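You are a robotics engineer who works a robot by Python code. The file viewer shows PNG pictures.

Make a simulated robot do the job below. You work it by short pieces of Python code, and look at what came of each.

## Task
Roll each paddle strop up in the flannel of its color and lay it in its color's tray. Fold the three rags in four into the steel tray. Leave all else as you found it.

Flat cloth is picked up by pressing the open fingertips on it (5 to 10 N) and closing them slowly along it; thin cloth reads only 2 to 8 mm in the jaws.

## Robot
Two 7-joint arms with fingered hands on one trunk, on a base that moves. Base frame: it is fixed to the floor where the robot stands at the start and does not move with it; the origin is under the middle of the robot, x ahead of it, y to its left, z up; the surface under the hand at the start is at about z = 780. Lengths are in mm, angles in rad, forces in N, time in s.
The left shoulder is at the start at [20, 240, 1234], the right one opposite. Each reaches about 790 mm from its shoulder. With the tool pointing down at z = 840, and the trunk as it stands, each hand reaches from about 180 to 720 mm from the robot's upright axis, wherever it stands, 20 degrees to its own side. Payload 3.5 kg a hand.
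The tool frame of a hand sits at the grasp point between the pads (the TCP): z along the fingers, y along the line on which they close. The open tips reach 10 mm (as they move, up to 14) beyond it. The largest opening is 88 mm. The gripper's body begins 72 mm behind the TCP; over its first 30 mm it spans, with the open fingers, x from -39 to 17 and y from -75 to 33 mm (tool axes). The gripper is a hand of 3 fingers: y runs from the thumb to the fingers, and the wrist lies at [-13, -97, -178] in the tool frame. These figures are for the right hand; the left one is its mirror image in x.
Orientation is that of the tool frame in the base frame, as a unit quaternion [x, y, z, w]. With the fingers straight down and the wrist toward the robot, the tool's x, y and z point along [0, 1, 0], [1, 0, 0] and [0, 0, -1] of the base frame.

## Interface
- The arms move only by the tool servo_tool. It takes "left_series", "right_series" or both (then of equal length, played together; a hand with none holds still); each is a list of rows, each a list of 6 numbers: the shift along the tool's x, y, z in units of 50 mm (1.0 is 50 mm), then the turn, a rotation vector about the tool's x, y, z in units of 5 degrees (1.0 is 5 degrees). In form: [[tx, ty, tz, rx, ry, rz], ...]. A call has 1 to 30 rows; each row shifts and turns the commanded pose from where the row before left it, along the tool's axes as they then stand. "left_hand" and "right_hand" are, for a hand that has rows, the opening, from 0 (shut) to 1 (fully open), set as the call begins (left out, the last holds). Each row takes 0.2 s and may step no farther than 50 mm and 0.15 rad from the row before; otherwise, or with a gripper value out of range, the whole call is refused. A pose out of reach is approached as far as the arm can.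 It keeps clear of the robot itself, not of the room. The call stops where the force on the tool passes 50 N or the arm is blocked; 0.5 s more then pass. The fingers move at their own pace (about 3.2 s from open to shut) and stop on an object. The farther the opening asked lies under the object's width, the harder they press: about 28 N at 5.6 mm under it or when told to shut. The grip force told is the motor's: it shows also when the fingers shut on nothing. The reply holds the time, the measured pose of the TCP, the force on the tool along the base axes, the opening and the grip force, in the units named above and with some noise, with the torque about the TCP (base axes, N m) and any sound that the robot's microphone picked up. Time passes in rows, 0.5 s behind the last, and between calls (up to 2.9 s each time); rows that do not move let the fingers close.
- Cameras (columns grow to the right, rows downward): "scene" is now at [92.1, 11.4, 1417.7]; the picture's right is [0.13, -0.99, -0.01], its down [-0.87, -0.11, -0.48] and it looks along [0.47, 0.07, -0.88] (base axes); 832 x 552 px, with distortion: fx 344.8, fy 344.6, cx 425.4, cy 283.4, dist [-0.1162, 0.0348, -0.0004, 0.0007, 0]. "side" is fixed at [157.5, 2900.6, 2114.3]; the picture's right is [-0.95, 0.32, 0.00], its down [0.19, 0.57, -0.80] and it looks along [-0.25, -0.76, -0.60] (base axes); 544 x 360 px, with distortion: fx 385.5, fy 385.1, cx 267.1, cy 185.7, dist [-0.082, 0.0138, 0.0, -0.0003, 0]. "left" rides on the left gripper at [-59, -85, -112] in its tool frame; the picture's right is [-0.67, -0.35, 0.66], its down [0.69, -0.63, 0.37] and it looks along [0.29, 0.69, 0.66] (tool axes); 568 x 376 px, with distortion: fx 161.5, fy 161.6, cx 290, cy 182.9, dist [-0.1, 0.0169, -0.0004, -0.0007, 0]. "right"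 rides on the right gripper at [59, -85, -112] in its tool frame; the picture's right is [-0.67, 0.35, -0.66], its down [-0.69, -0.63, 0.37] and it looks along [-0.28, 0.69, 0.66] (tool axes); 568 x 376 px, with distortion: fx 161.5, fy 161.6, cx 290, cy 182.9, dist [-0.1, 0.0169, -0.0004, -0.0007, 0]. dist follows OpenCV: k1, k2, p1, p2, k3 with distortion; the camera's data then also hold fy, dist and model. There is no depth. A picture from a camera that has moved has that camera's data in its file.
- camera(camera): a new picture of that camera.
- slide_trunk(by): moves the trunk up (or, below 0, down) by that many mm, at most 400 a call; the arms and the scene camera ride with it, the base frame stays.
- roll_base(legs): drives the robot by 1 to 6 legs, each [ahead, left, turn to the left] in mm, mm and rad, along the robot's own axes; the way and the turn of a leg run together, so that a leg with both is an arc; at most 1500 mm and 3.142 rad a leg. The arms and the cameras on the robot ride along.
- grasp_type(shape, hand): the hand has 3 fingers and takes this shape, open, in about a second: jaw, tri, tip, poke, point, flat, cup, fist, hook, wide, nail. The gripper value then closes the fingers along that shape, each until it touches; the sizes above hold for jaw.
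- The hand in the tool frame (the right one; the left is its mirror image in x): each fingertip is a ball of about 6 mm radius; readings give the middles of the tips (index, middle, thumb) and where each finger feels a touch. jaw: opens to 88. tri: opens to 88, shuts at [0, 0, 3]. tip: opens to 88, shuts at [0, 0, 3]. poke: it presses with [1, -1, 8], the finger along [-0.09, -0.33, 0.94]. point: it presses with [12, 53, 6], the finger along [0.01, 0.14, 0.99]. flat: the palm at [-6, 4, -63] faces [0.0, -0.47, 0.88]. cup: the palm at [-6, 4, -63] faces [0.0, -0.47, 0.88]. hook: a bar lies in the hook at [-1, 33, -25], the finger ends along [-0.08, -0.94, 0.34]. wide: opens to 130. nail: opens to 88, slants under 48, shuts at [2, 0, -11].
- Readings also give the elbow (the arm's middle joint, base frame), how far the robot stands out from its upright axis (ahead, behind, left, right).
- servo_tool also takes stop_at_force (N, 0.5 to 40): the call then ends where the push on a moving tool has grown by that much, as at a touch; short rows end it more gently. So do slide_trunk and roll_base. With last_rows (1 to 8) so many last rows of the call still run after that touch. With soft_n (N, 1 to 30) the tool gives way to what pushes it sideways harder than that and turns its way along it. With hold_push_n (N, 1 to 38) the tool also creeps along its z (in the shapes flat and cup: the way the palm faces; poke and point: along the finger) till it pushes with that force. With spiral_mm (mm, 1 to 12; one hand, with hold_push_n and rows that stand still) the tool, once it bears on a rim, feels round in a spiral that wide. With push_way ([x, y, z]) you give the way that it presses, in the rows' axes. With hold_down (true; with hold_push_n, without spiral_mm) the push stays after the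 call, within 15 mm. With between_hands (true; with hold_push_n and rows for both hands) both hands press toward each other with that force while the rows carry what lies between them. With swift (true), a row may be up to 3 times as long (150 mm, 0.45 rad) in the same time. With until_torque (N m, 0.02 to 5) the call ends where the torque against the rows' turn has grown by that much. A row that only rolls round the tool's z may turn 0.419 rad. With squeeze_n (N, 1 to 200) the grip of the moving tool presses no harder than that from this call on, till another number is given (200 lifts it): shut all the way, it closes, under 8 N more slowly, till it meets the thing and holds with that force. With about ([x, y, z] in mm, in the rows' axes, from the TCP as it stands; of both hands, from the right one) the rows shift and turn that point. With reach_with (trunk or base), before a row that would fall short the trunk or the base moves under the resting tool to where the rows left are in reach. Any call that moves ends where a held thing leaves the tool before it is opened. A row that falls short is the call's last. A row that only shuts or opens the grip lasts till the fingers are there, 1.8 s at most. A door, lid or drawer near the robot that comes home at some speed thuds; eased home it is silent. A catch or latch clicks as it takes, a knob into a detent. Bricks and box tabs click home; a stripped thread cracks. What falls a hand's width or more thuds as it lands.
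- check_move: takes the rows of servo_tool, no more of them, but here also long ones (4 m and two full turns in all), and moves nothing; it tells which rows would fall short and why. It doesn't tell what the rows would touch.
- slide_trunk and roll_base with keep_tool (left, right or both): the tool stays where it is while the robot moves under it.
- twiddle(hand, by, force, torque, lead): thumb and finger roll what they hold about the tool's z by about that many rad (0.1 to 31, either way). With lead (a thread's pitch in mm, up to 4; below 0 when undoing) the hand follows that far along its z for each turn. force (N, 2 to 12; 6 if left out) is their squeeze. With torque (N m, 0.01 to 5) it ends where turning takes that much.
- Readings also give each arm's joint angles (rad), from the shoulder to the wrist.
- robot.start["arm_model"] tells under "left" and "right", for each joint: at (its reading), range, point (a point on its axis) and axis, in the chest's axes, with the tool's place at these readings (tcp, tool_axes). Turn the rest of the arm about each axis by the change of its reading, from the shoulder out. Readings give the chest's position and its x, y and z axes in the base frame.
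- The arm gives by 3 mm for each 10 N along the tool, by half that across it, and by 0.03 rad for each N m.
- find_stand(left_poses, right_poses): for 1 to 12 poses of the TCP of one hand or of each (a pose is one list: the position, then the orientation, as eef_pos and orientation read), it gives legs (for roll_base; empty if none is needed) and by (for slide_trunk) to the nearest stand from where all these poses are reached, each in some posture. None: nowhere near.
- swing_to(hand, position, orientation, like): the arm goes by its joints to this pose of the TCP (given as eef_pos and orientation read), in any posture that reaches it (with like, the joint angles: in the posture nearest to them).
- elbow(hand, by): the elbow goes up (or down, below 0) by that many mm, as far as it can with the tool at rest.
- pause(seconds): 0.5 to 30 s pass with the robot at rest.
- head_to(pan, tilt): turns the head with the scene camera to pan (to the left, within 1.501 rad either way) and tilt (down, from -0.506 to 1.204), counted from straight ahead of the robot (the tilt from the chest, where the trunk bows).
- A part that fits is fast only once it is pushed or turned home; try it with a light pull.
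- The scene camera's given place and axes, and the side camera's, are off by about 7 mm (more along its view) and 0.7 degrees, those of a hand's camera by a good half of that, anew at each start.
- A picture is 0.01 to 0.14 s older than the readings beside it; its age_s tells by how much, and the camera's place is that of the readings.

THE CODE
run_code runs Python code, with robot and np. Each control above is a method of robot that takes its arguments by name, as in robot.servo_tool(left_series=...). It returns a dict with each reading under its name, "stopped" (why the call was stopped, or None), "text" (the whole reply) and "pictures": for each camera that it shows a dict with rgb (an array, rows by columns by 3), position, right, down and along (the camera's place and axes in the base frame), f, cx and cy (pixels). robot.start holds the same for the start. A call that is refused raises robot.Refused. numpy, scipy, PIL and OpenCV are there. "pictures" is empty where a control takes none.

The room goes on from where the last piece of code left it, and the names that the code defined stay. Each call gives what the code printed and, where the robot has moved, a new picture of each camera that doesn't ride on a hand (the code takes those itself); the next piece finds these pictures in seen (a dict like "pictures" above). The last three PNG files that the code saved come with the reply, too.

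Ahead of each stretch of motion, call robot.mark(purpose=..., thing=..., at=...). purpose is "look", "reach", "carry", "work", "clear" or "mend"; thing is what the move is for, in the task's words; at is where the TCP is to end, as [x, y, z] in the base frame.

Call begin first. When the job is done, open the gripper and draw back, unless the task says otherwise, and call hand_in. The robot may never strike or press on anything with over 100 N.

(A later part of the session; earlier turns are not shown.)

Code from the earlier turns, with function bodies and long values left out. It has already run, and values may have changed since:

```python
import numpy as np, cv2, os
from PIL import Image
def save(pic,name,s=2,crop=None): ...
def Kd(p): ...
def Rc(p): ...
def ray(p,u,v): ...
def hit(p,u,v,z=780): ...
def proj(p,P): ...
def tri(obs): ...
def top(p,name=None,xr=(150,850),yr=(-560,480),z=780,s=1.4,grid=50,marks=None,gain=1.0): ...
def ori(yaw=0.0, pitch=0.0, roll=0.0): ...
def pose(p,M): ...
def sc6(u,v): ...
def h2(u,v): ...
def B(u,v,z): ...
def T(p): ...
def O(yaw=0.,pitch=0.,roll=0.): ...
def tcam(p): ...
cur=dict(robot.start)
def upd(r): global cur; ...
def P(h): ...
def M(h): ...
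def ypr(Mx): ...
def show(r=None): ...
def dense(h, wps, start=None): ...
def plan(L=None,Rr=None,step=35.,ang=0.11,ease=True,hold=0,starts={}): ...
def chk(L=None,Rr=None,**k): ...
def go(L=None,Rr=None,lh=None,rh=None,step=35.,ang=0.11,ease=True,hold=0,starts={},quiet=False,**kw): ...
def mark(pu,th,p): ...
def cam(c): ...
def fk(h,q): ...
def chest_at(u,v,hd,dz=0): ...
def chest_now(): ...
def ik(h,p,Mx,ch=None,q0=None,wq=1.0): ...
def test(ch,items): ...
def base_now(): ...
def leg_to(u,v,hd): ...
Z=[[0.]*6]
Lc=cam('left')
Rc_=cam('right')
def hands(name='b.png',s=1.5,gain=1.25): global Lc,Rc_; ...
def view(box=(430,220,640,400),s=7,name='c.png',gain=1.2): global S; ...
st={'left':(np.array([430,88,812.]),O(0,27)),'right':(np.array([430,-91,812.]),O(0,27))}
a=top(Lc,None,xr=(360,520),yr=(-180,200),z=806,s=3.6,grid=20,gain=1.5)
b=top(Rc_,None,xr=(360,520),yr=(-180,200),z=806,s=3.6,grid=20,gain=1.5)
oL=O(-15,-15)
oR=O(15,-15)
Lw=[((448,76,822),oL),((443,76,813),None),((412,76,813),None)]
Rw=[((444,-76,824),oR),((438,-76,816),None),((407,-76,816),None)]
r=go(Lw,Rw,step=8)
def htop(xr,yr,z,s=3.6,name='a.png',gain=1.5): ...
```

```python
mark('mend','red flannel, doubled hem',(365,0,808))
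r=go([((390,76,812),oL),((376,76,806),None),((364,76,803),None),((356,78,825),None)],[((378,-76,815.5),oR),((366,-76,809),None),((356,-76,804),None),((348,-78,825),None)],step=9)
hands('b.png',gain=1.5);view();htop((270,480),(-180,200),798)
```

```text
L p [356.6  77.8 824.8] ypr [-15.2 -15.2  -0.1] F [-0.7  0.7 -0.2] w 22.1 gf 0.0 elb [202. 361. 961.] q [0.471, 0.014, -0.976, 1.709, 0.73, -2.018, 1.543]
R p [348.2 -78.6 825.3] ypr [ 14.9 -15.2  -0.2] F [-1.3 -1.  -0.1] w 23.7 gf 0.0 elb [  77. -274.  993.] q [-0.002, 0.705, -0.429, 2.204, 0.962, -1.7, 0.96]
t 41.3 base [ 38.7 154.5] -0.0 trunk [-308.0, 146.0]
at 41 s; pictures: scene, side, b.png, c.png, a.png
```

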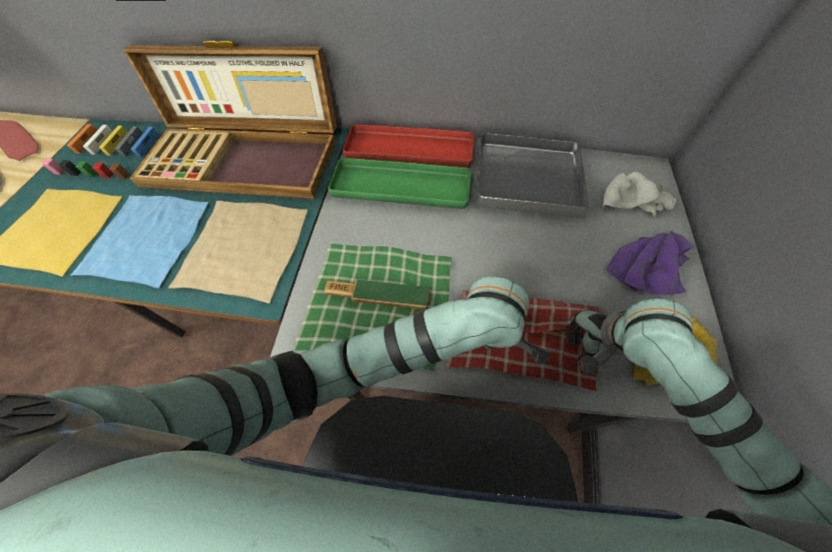

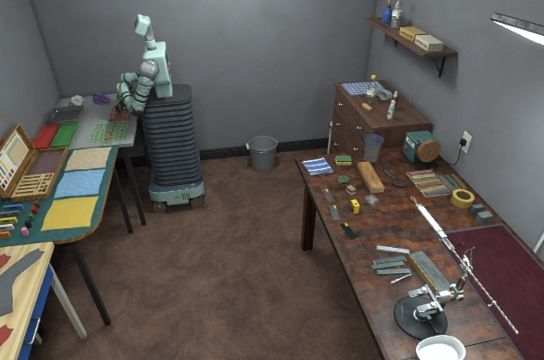

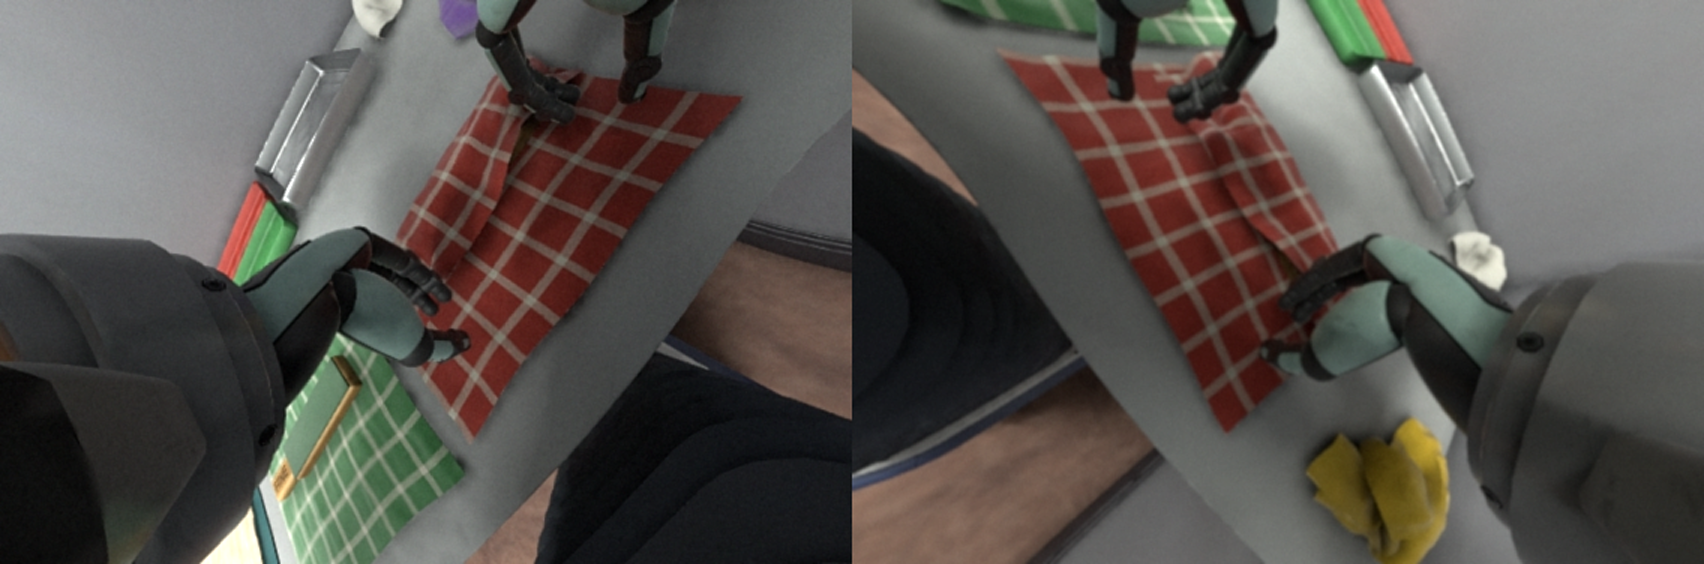

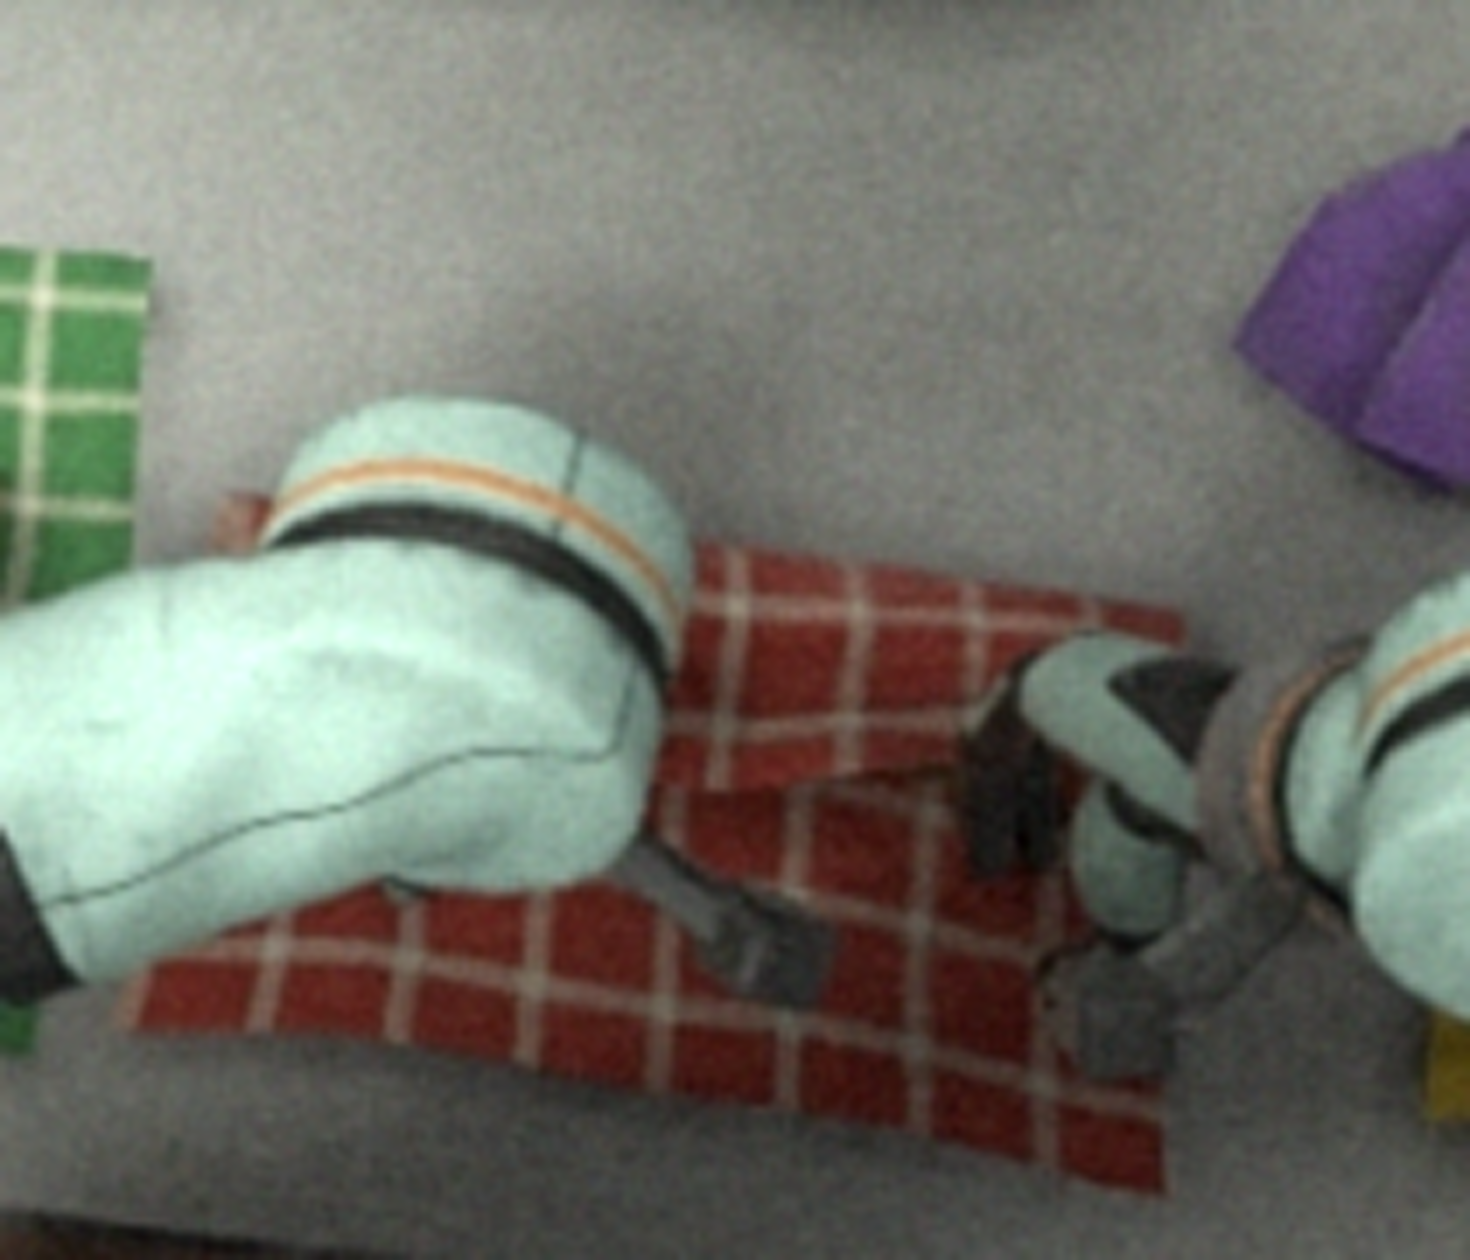

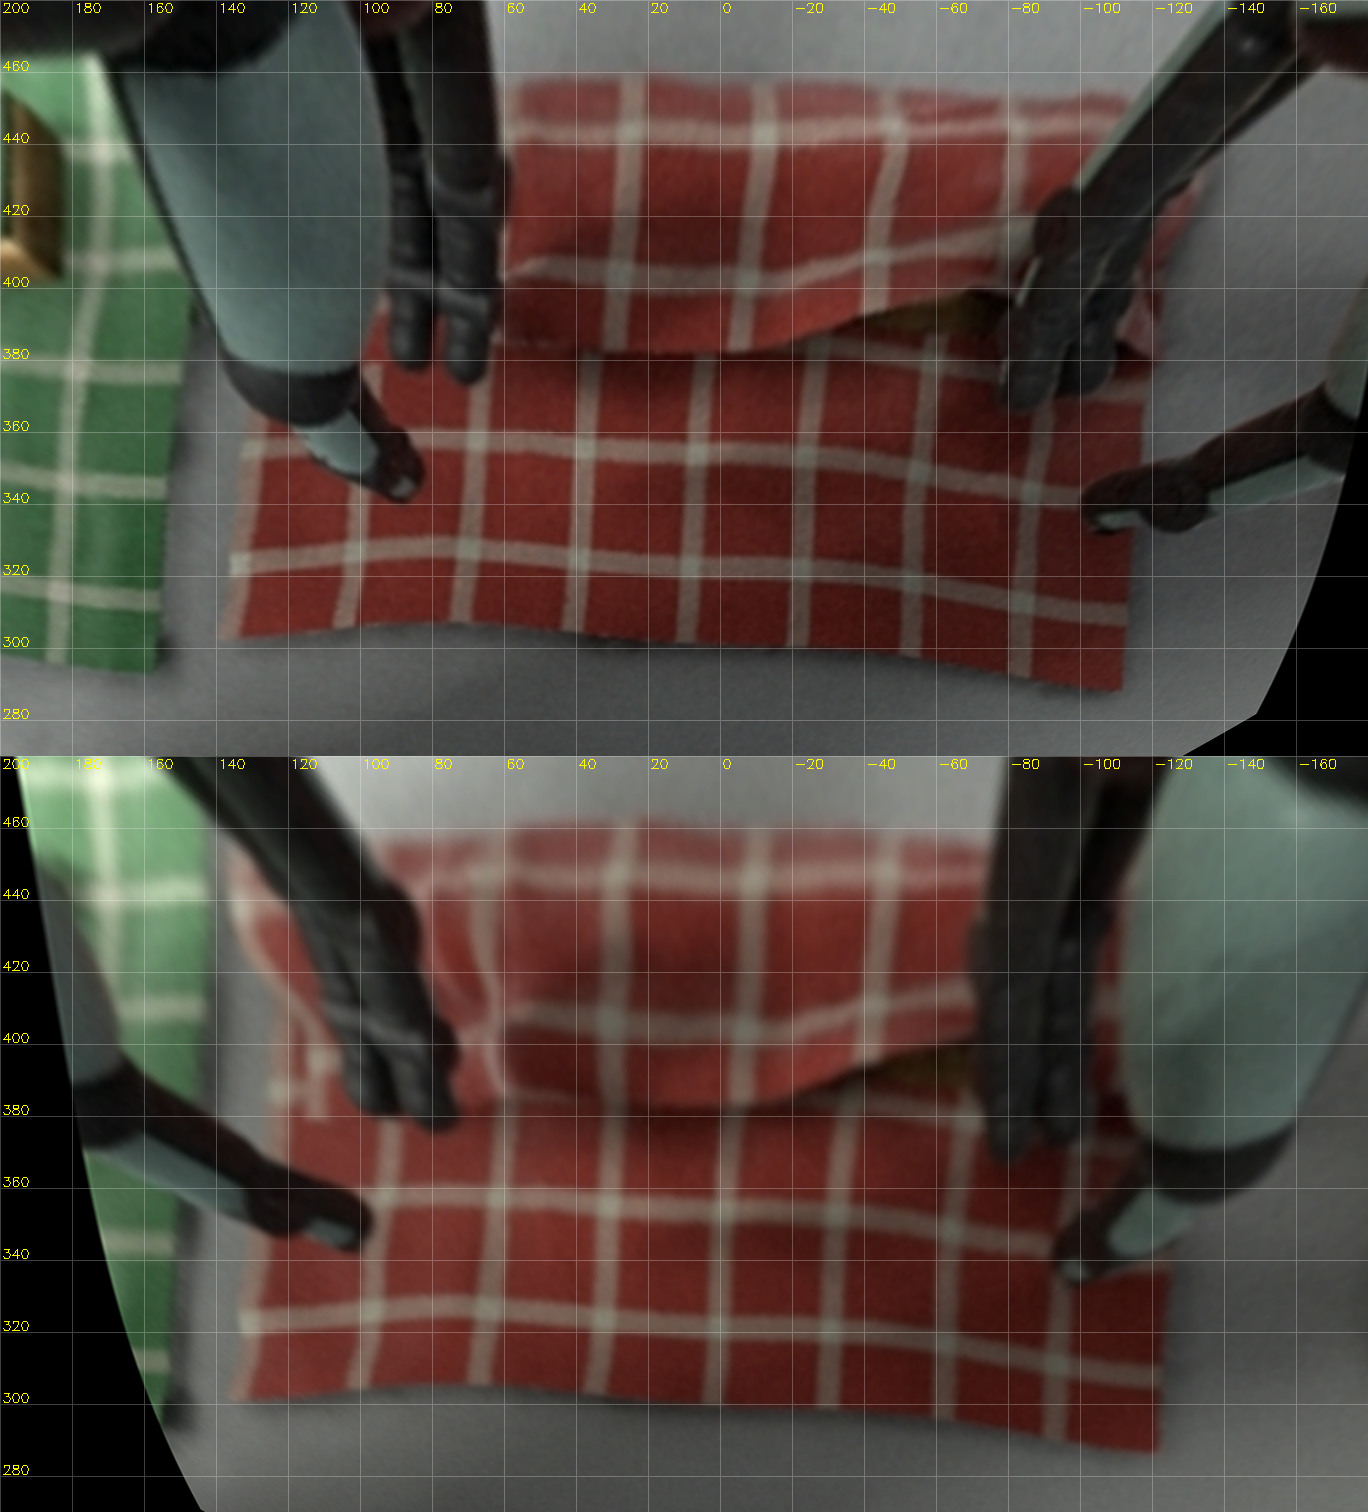

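```python
htop((260,420),(-180,200),781.5)
oL=O(-12,0);oR=O(4,0)
print(chk([((322,84,810),oL),((322,84,790),None),((380,84,845),None),((440,84,820),None)],[((308,-78,810),oR),((308,-78,790),None),((370,-78,845),None),((430,-78,820),None)]))
```

```text
every row is in reach
left fingertips at the last pose, as now bent (base frame): [[461.0, 14.0, 816.0], [466.0, 27.0, 817.0], [430.0, 31.0, 818.0]]
right fingertips at the last pose, as now bent (base frame): [[434.0, -130.0, 817.0], [433.0, -144.0, 817.0], [398.0, -133.0, 818.0]]
at 41 s; pictures: scene, side, a.png
```

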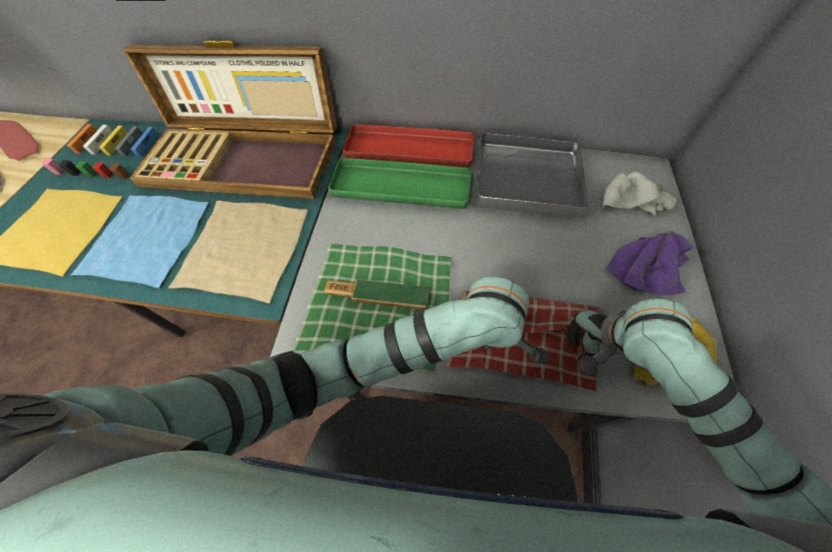

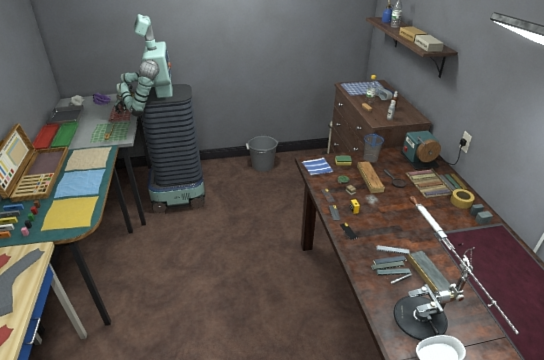

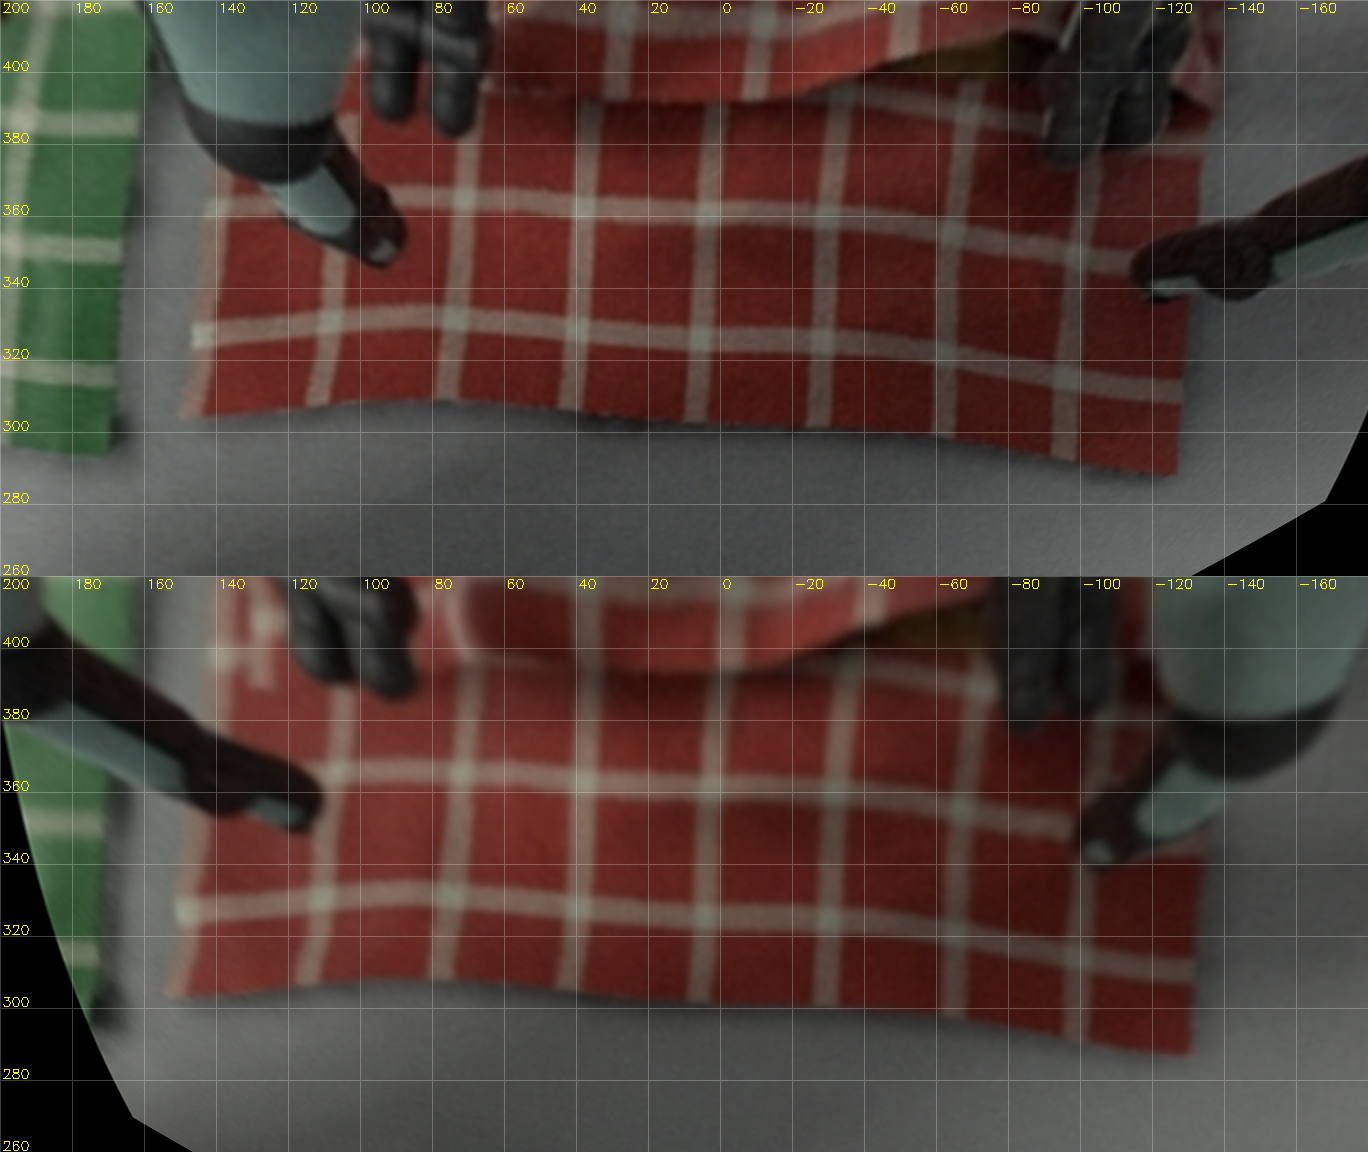

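```python
def pinch(hs,push=7,sq=20,n1=3,n2=5):
    r=upd(robot.servo_tool(**{h+'_series':Z*n1 for h in hs},hold_push_n=push))
    print('pressed',[(P(h),cur[h+'_ft_force'][2],cur[h+'_grip_width']) for h in hs],r['stopped'])
    r=upd(robot.servo_tool(**{h+'_series':Z*n2 for h in hs},**{h+'_hand':0. for h in hs},hold_push_n=push,squeeze_n=sq))
    print('shut',[(P(h),cur[h+'_ft_force'][2],cur[h+'_grip_width'],cur[h+'_grip_force']) for h in hs],r['stopped'])
    return {h:(P(h)-[0,0,0.3*push],M(h)) for h in hs}
mark('reach','red flannel, near edge',(321,10,791))
r=go([((333,91,808),oL),((328,92,793),None)],[((320,-73,808),oR),((315.5,-72,793),None)],step=14)
mark('work','red flannel, near edge',(321,10,791))
st=pinch(['left','right'])
hands('a.png',gain=1.5)
mark('work','red flannel, second turn over the strop',(345,10,830))
r=go([((335,92,812),oL),((350,92,832),None)],[((322,-72,812),oR),((339,-72,832),None)],step=14,starts=st)
hands('b.png',gain=1.5);view((430,250,640,430))
```

```text
L p [327.6  91.8 792.9] ypr [-12.1  -0.1   0.2] F [-0.2  0.4  0.6] w 22.1 gf 0.0 elb [176. 405. 949.] q [0.386, 0.159, -1.236, 1.815, 0.323, -1.801, 1.721]
R p [315.4 -71.  792.9] ypr [ 4.4 -0.1  0.2] F [ 0.6 -1.8  2.1] w 23.7 gf 0.0 elb [ -19. -251.  991.] q [-0.309, 0.621, -0.475, 2.248, 0.328, -1.248, 0.986]
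t 42.8 base [ 38.7 154.5] -0.0 trunk [-308.0, 146.0]
pressed [(array([327.8,  92.2, 790.5]), 8.8, 22.4), (array([315. , -71.3, 790.6]), 3.4, 23.7)] None
shut [(array([327.2,  91.5, 790.5]), 8.7, 0.0, 19.7), (array([314.9, -71.1, 791.8]), 6.7, 0.0, 20.2)] None
L p [351.   92.4 831. ] ypr [-12.1   0.1  -0.3] F [-0.9  0.4 -0.6] w 0.0 gf 2.7 elb [186. 399. 952.] q [0.41, 0.138, -1.133, 1.883, 0.412, -1.894, 1.662]
R p [339.3 -72.6 830.3] ypr [ 3.9 -0.   0.3] F [-2.7 -0.3 -0.9] w 0.0 gf 20.3 elb [   5. -251.  984.] q [-0.234, 0.609, -0.41, 2.32, 0.483, -1.428, 1.004]
t 48.7 base [ 38.7 154.5] -0.0 trunk [-308.0, 146.0]
at 49 s; pictures: scene, side, a.png, b.png, c.png
```

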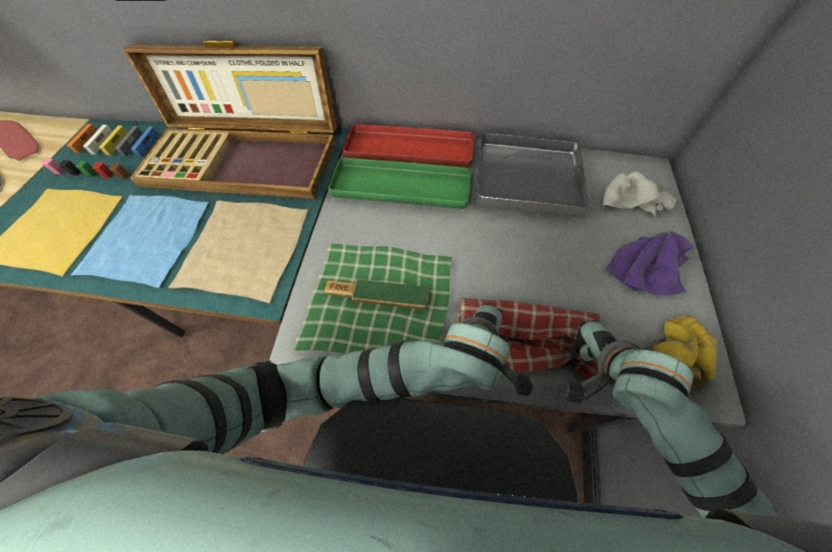

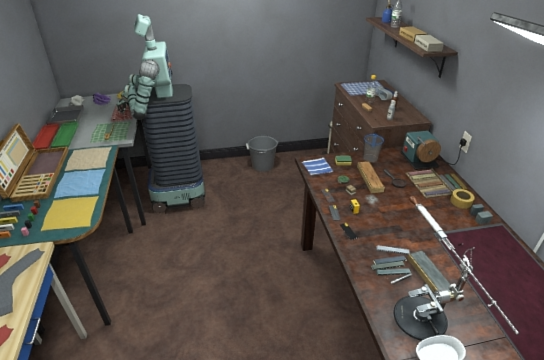

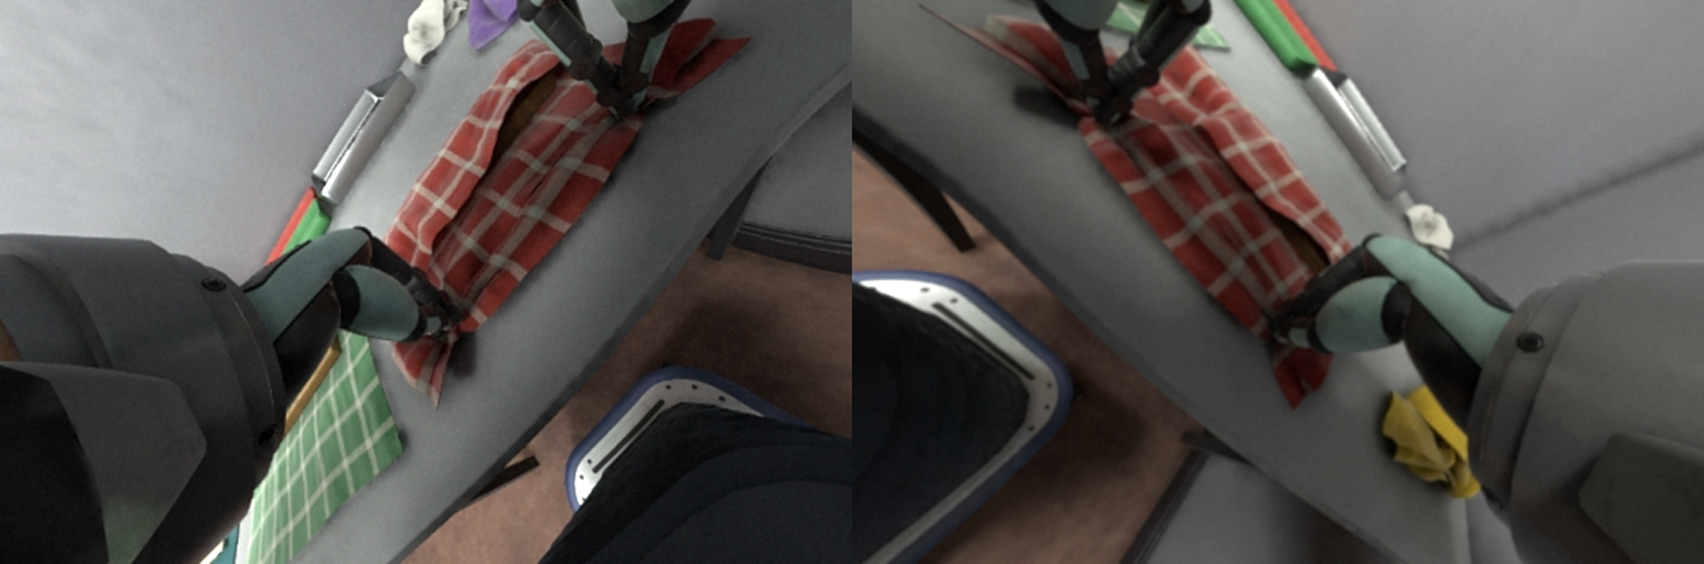

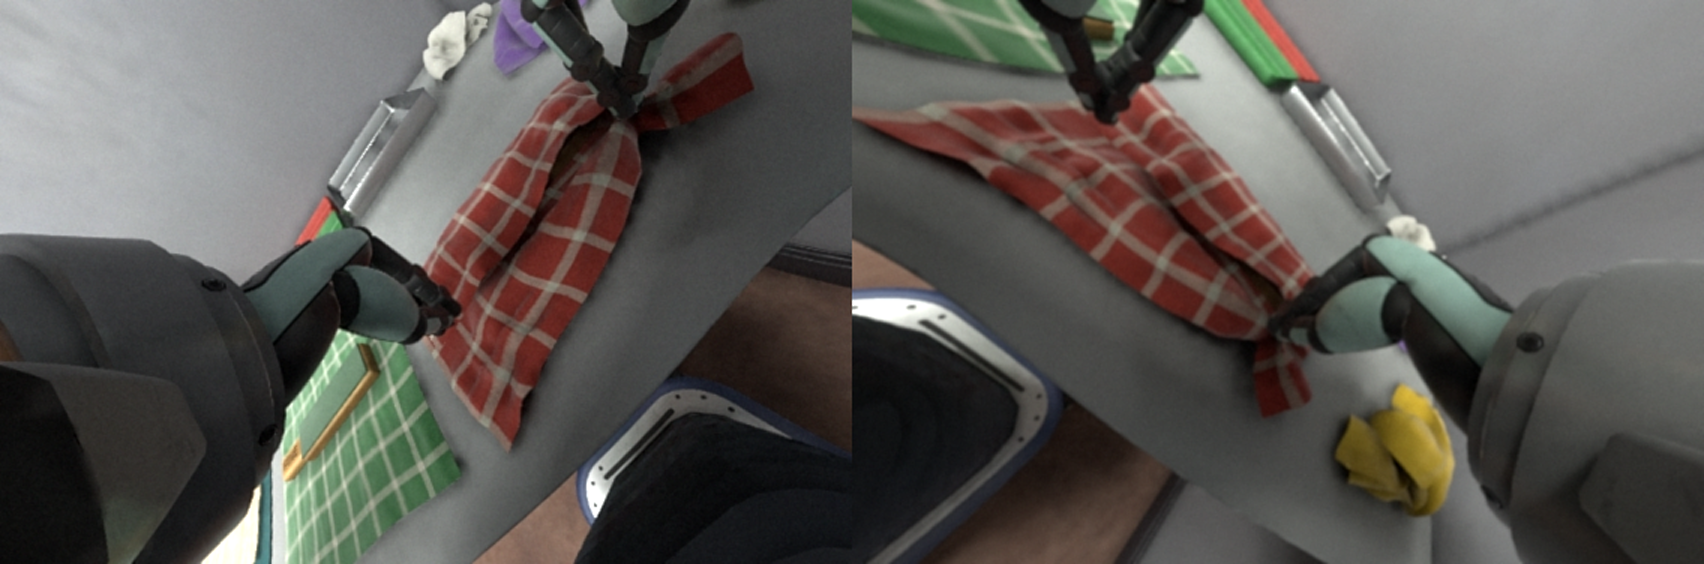

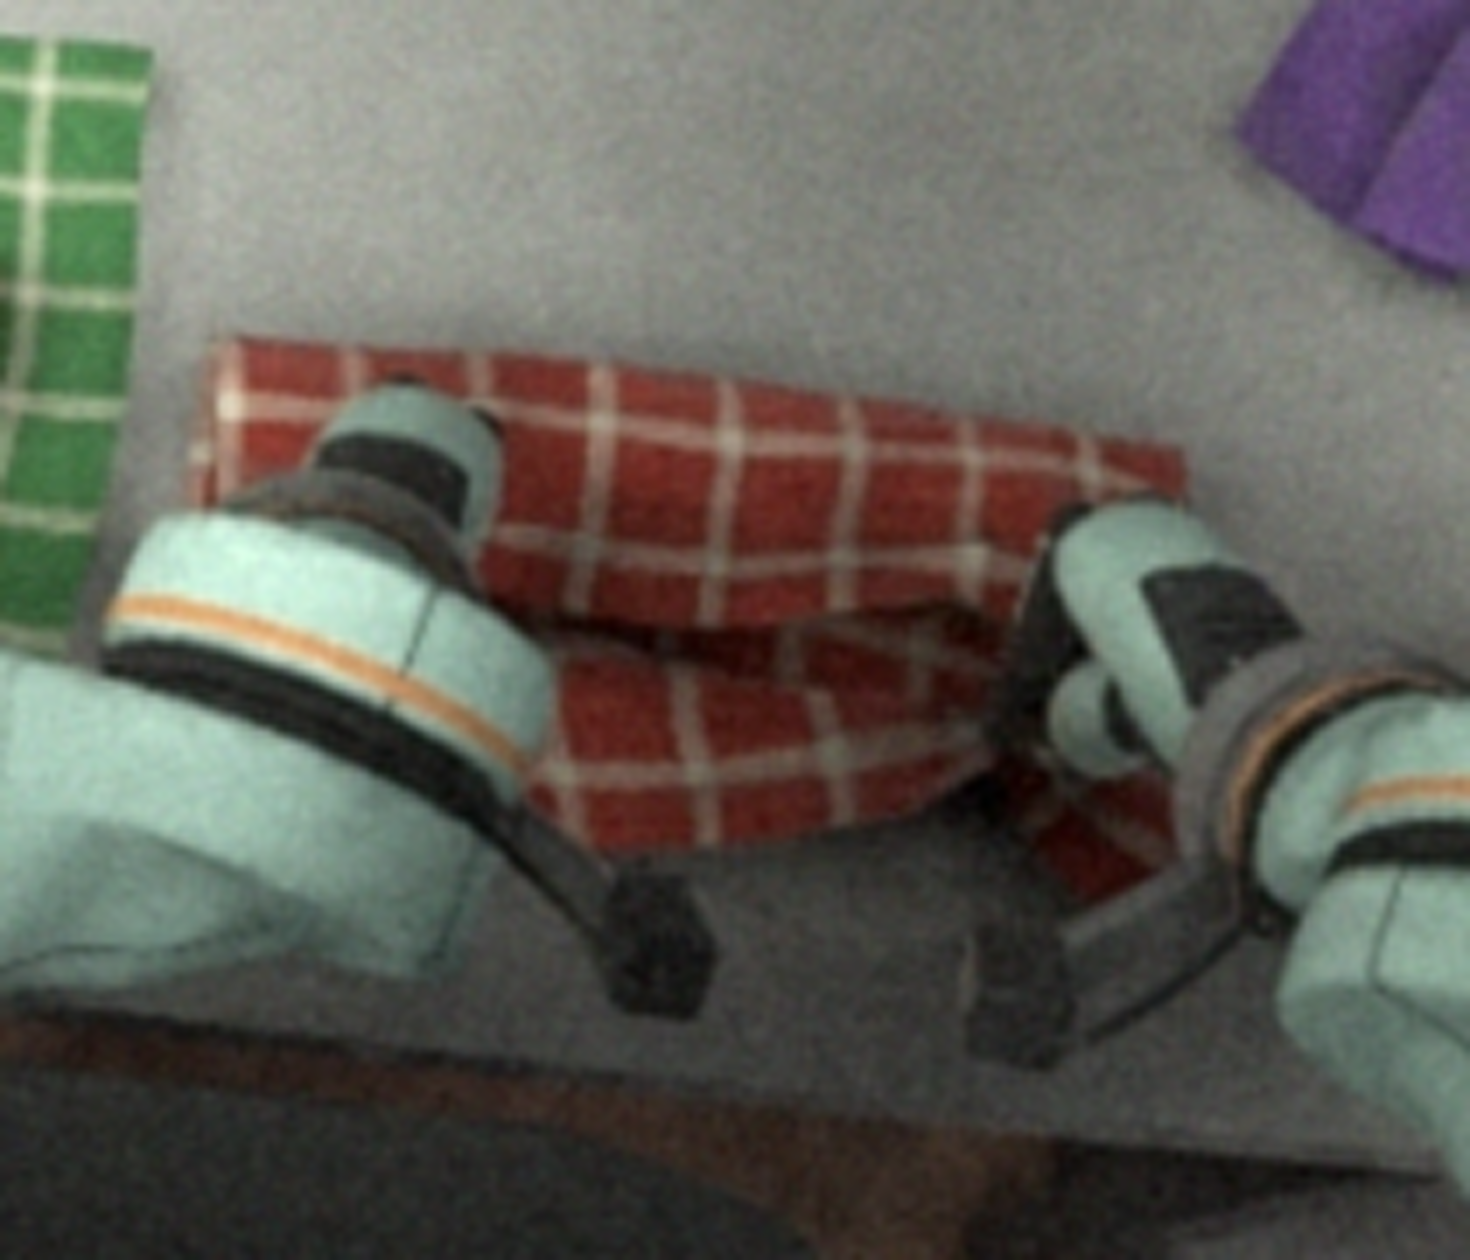

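```python
print(r['text'][:900])
htop((280,480),(-180,200),783)
save(np.clip(Lc['rgb']*1.5,0,255).astype(np.uint8),'b.png',5,(250,0,530,320))
save(np.clip(Rc_['rgb']*1.5,0,255).astype(np.uint8),'c.png',5,(0,20,340,300))
```

```text
t: 48.7
left_eef_pos: [360.1, 45.2, 831.0]
left_orientation: [0.818, 0.576, -0.002, 0.002]
left_ft_force: [-0.8, 0.5, -0.6]
left_moment: [-0.09, -0.18, -0.09]
left_grip_width: 0.0
left_grip_force: 2.7
left_shape: jaw
left_fingertips: [[-5.8, 2.9, 3.9], [9.7, 0.3, 2.4], [0.7, 1.2, 1.1]]
left_joint angles: [0.41, 0.138, -1.133, 1.883, 0.412, -1.894, 1.662]
left_elbow: [237.0, 371.0, 952.0]
right_eef_pos: [326.7, -116.8, 830.3]
right_orientation: [0.73, 0.684, 0.002, -0.002]
right_ft_force: [-2.7, 0.1, -0.9]
right_moment: [-0.11, -0.51, -0.09]
right_grip_width: 0.0
right_grip_force: 20.3
right_shape: jaw
right_fingertips: [[4.8, -4.0, 1.3], [-9.0, -0.4, 4.4], [-2.0, -3.4, 2.5]]
right_joint angles: [-0.234, 0.609, -0.41, 2.32, 0.483, -1.428, 1.004]
right_elbow: [-28.0, -249.0, 984.0]
left joints allow a turn about the tool's z of: [5.585, -0.349]
right joints allow a turn about the tool's z
at 49 s; pictures: a.png, b.png, c.png
```

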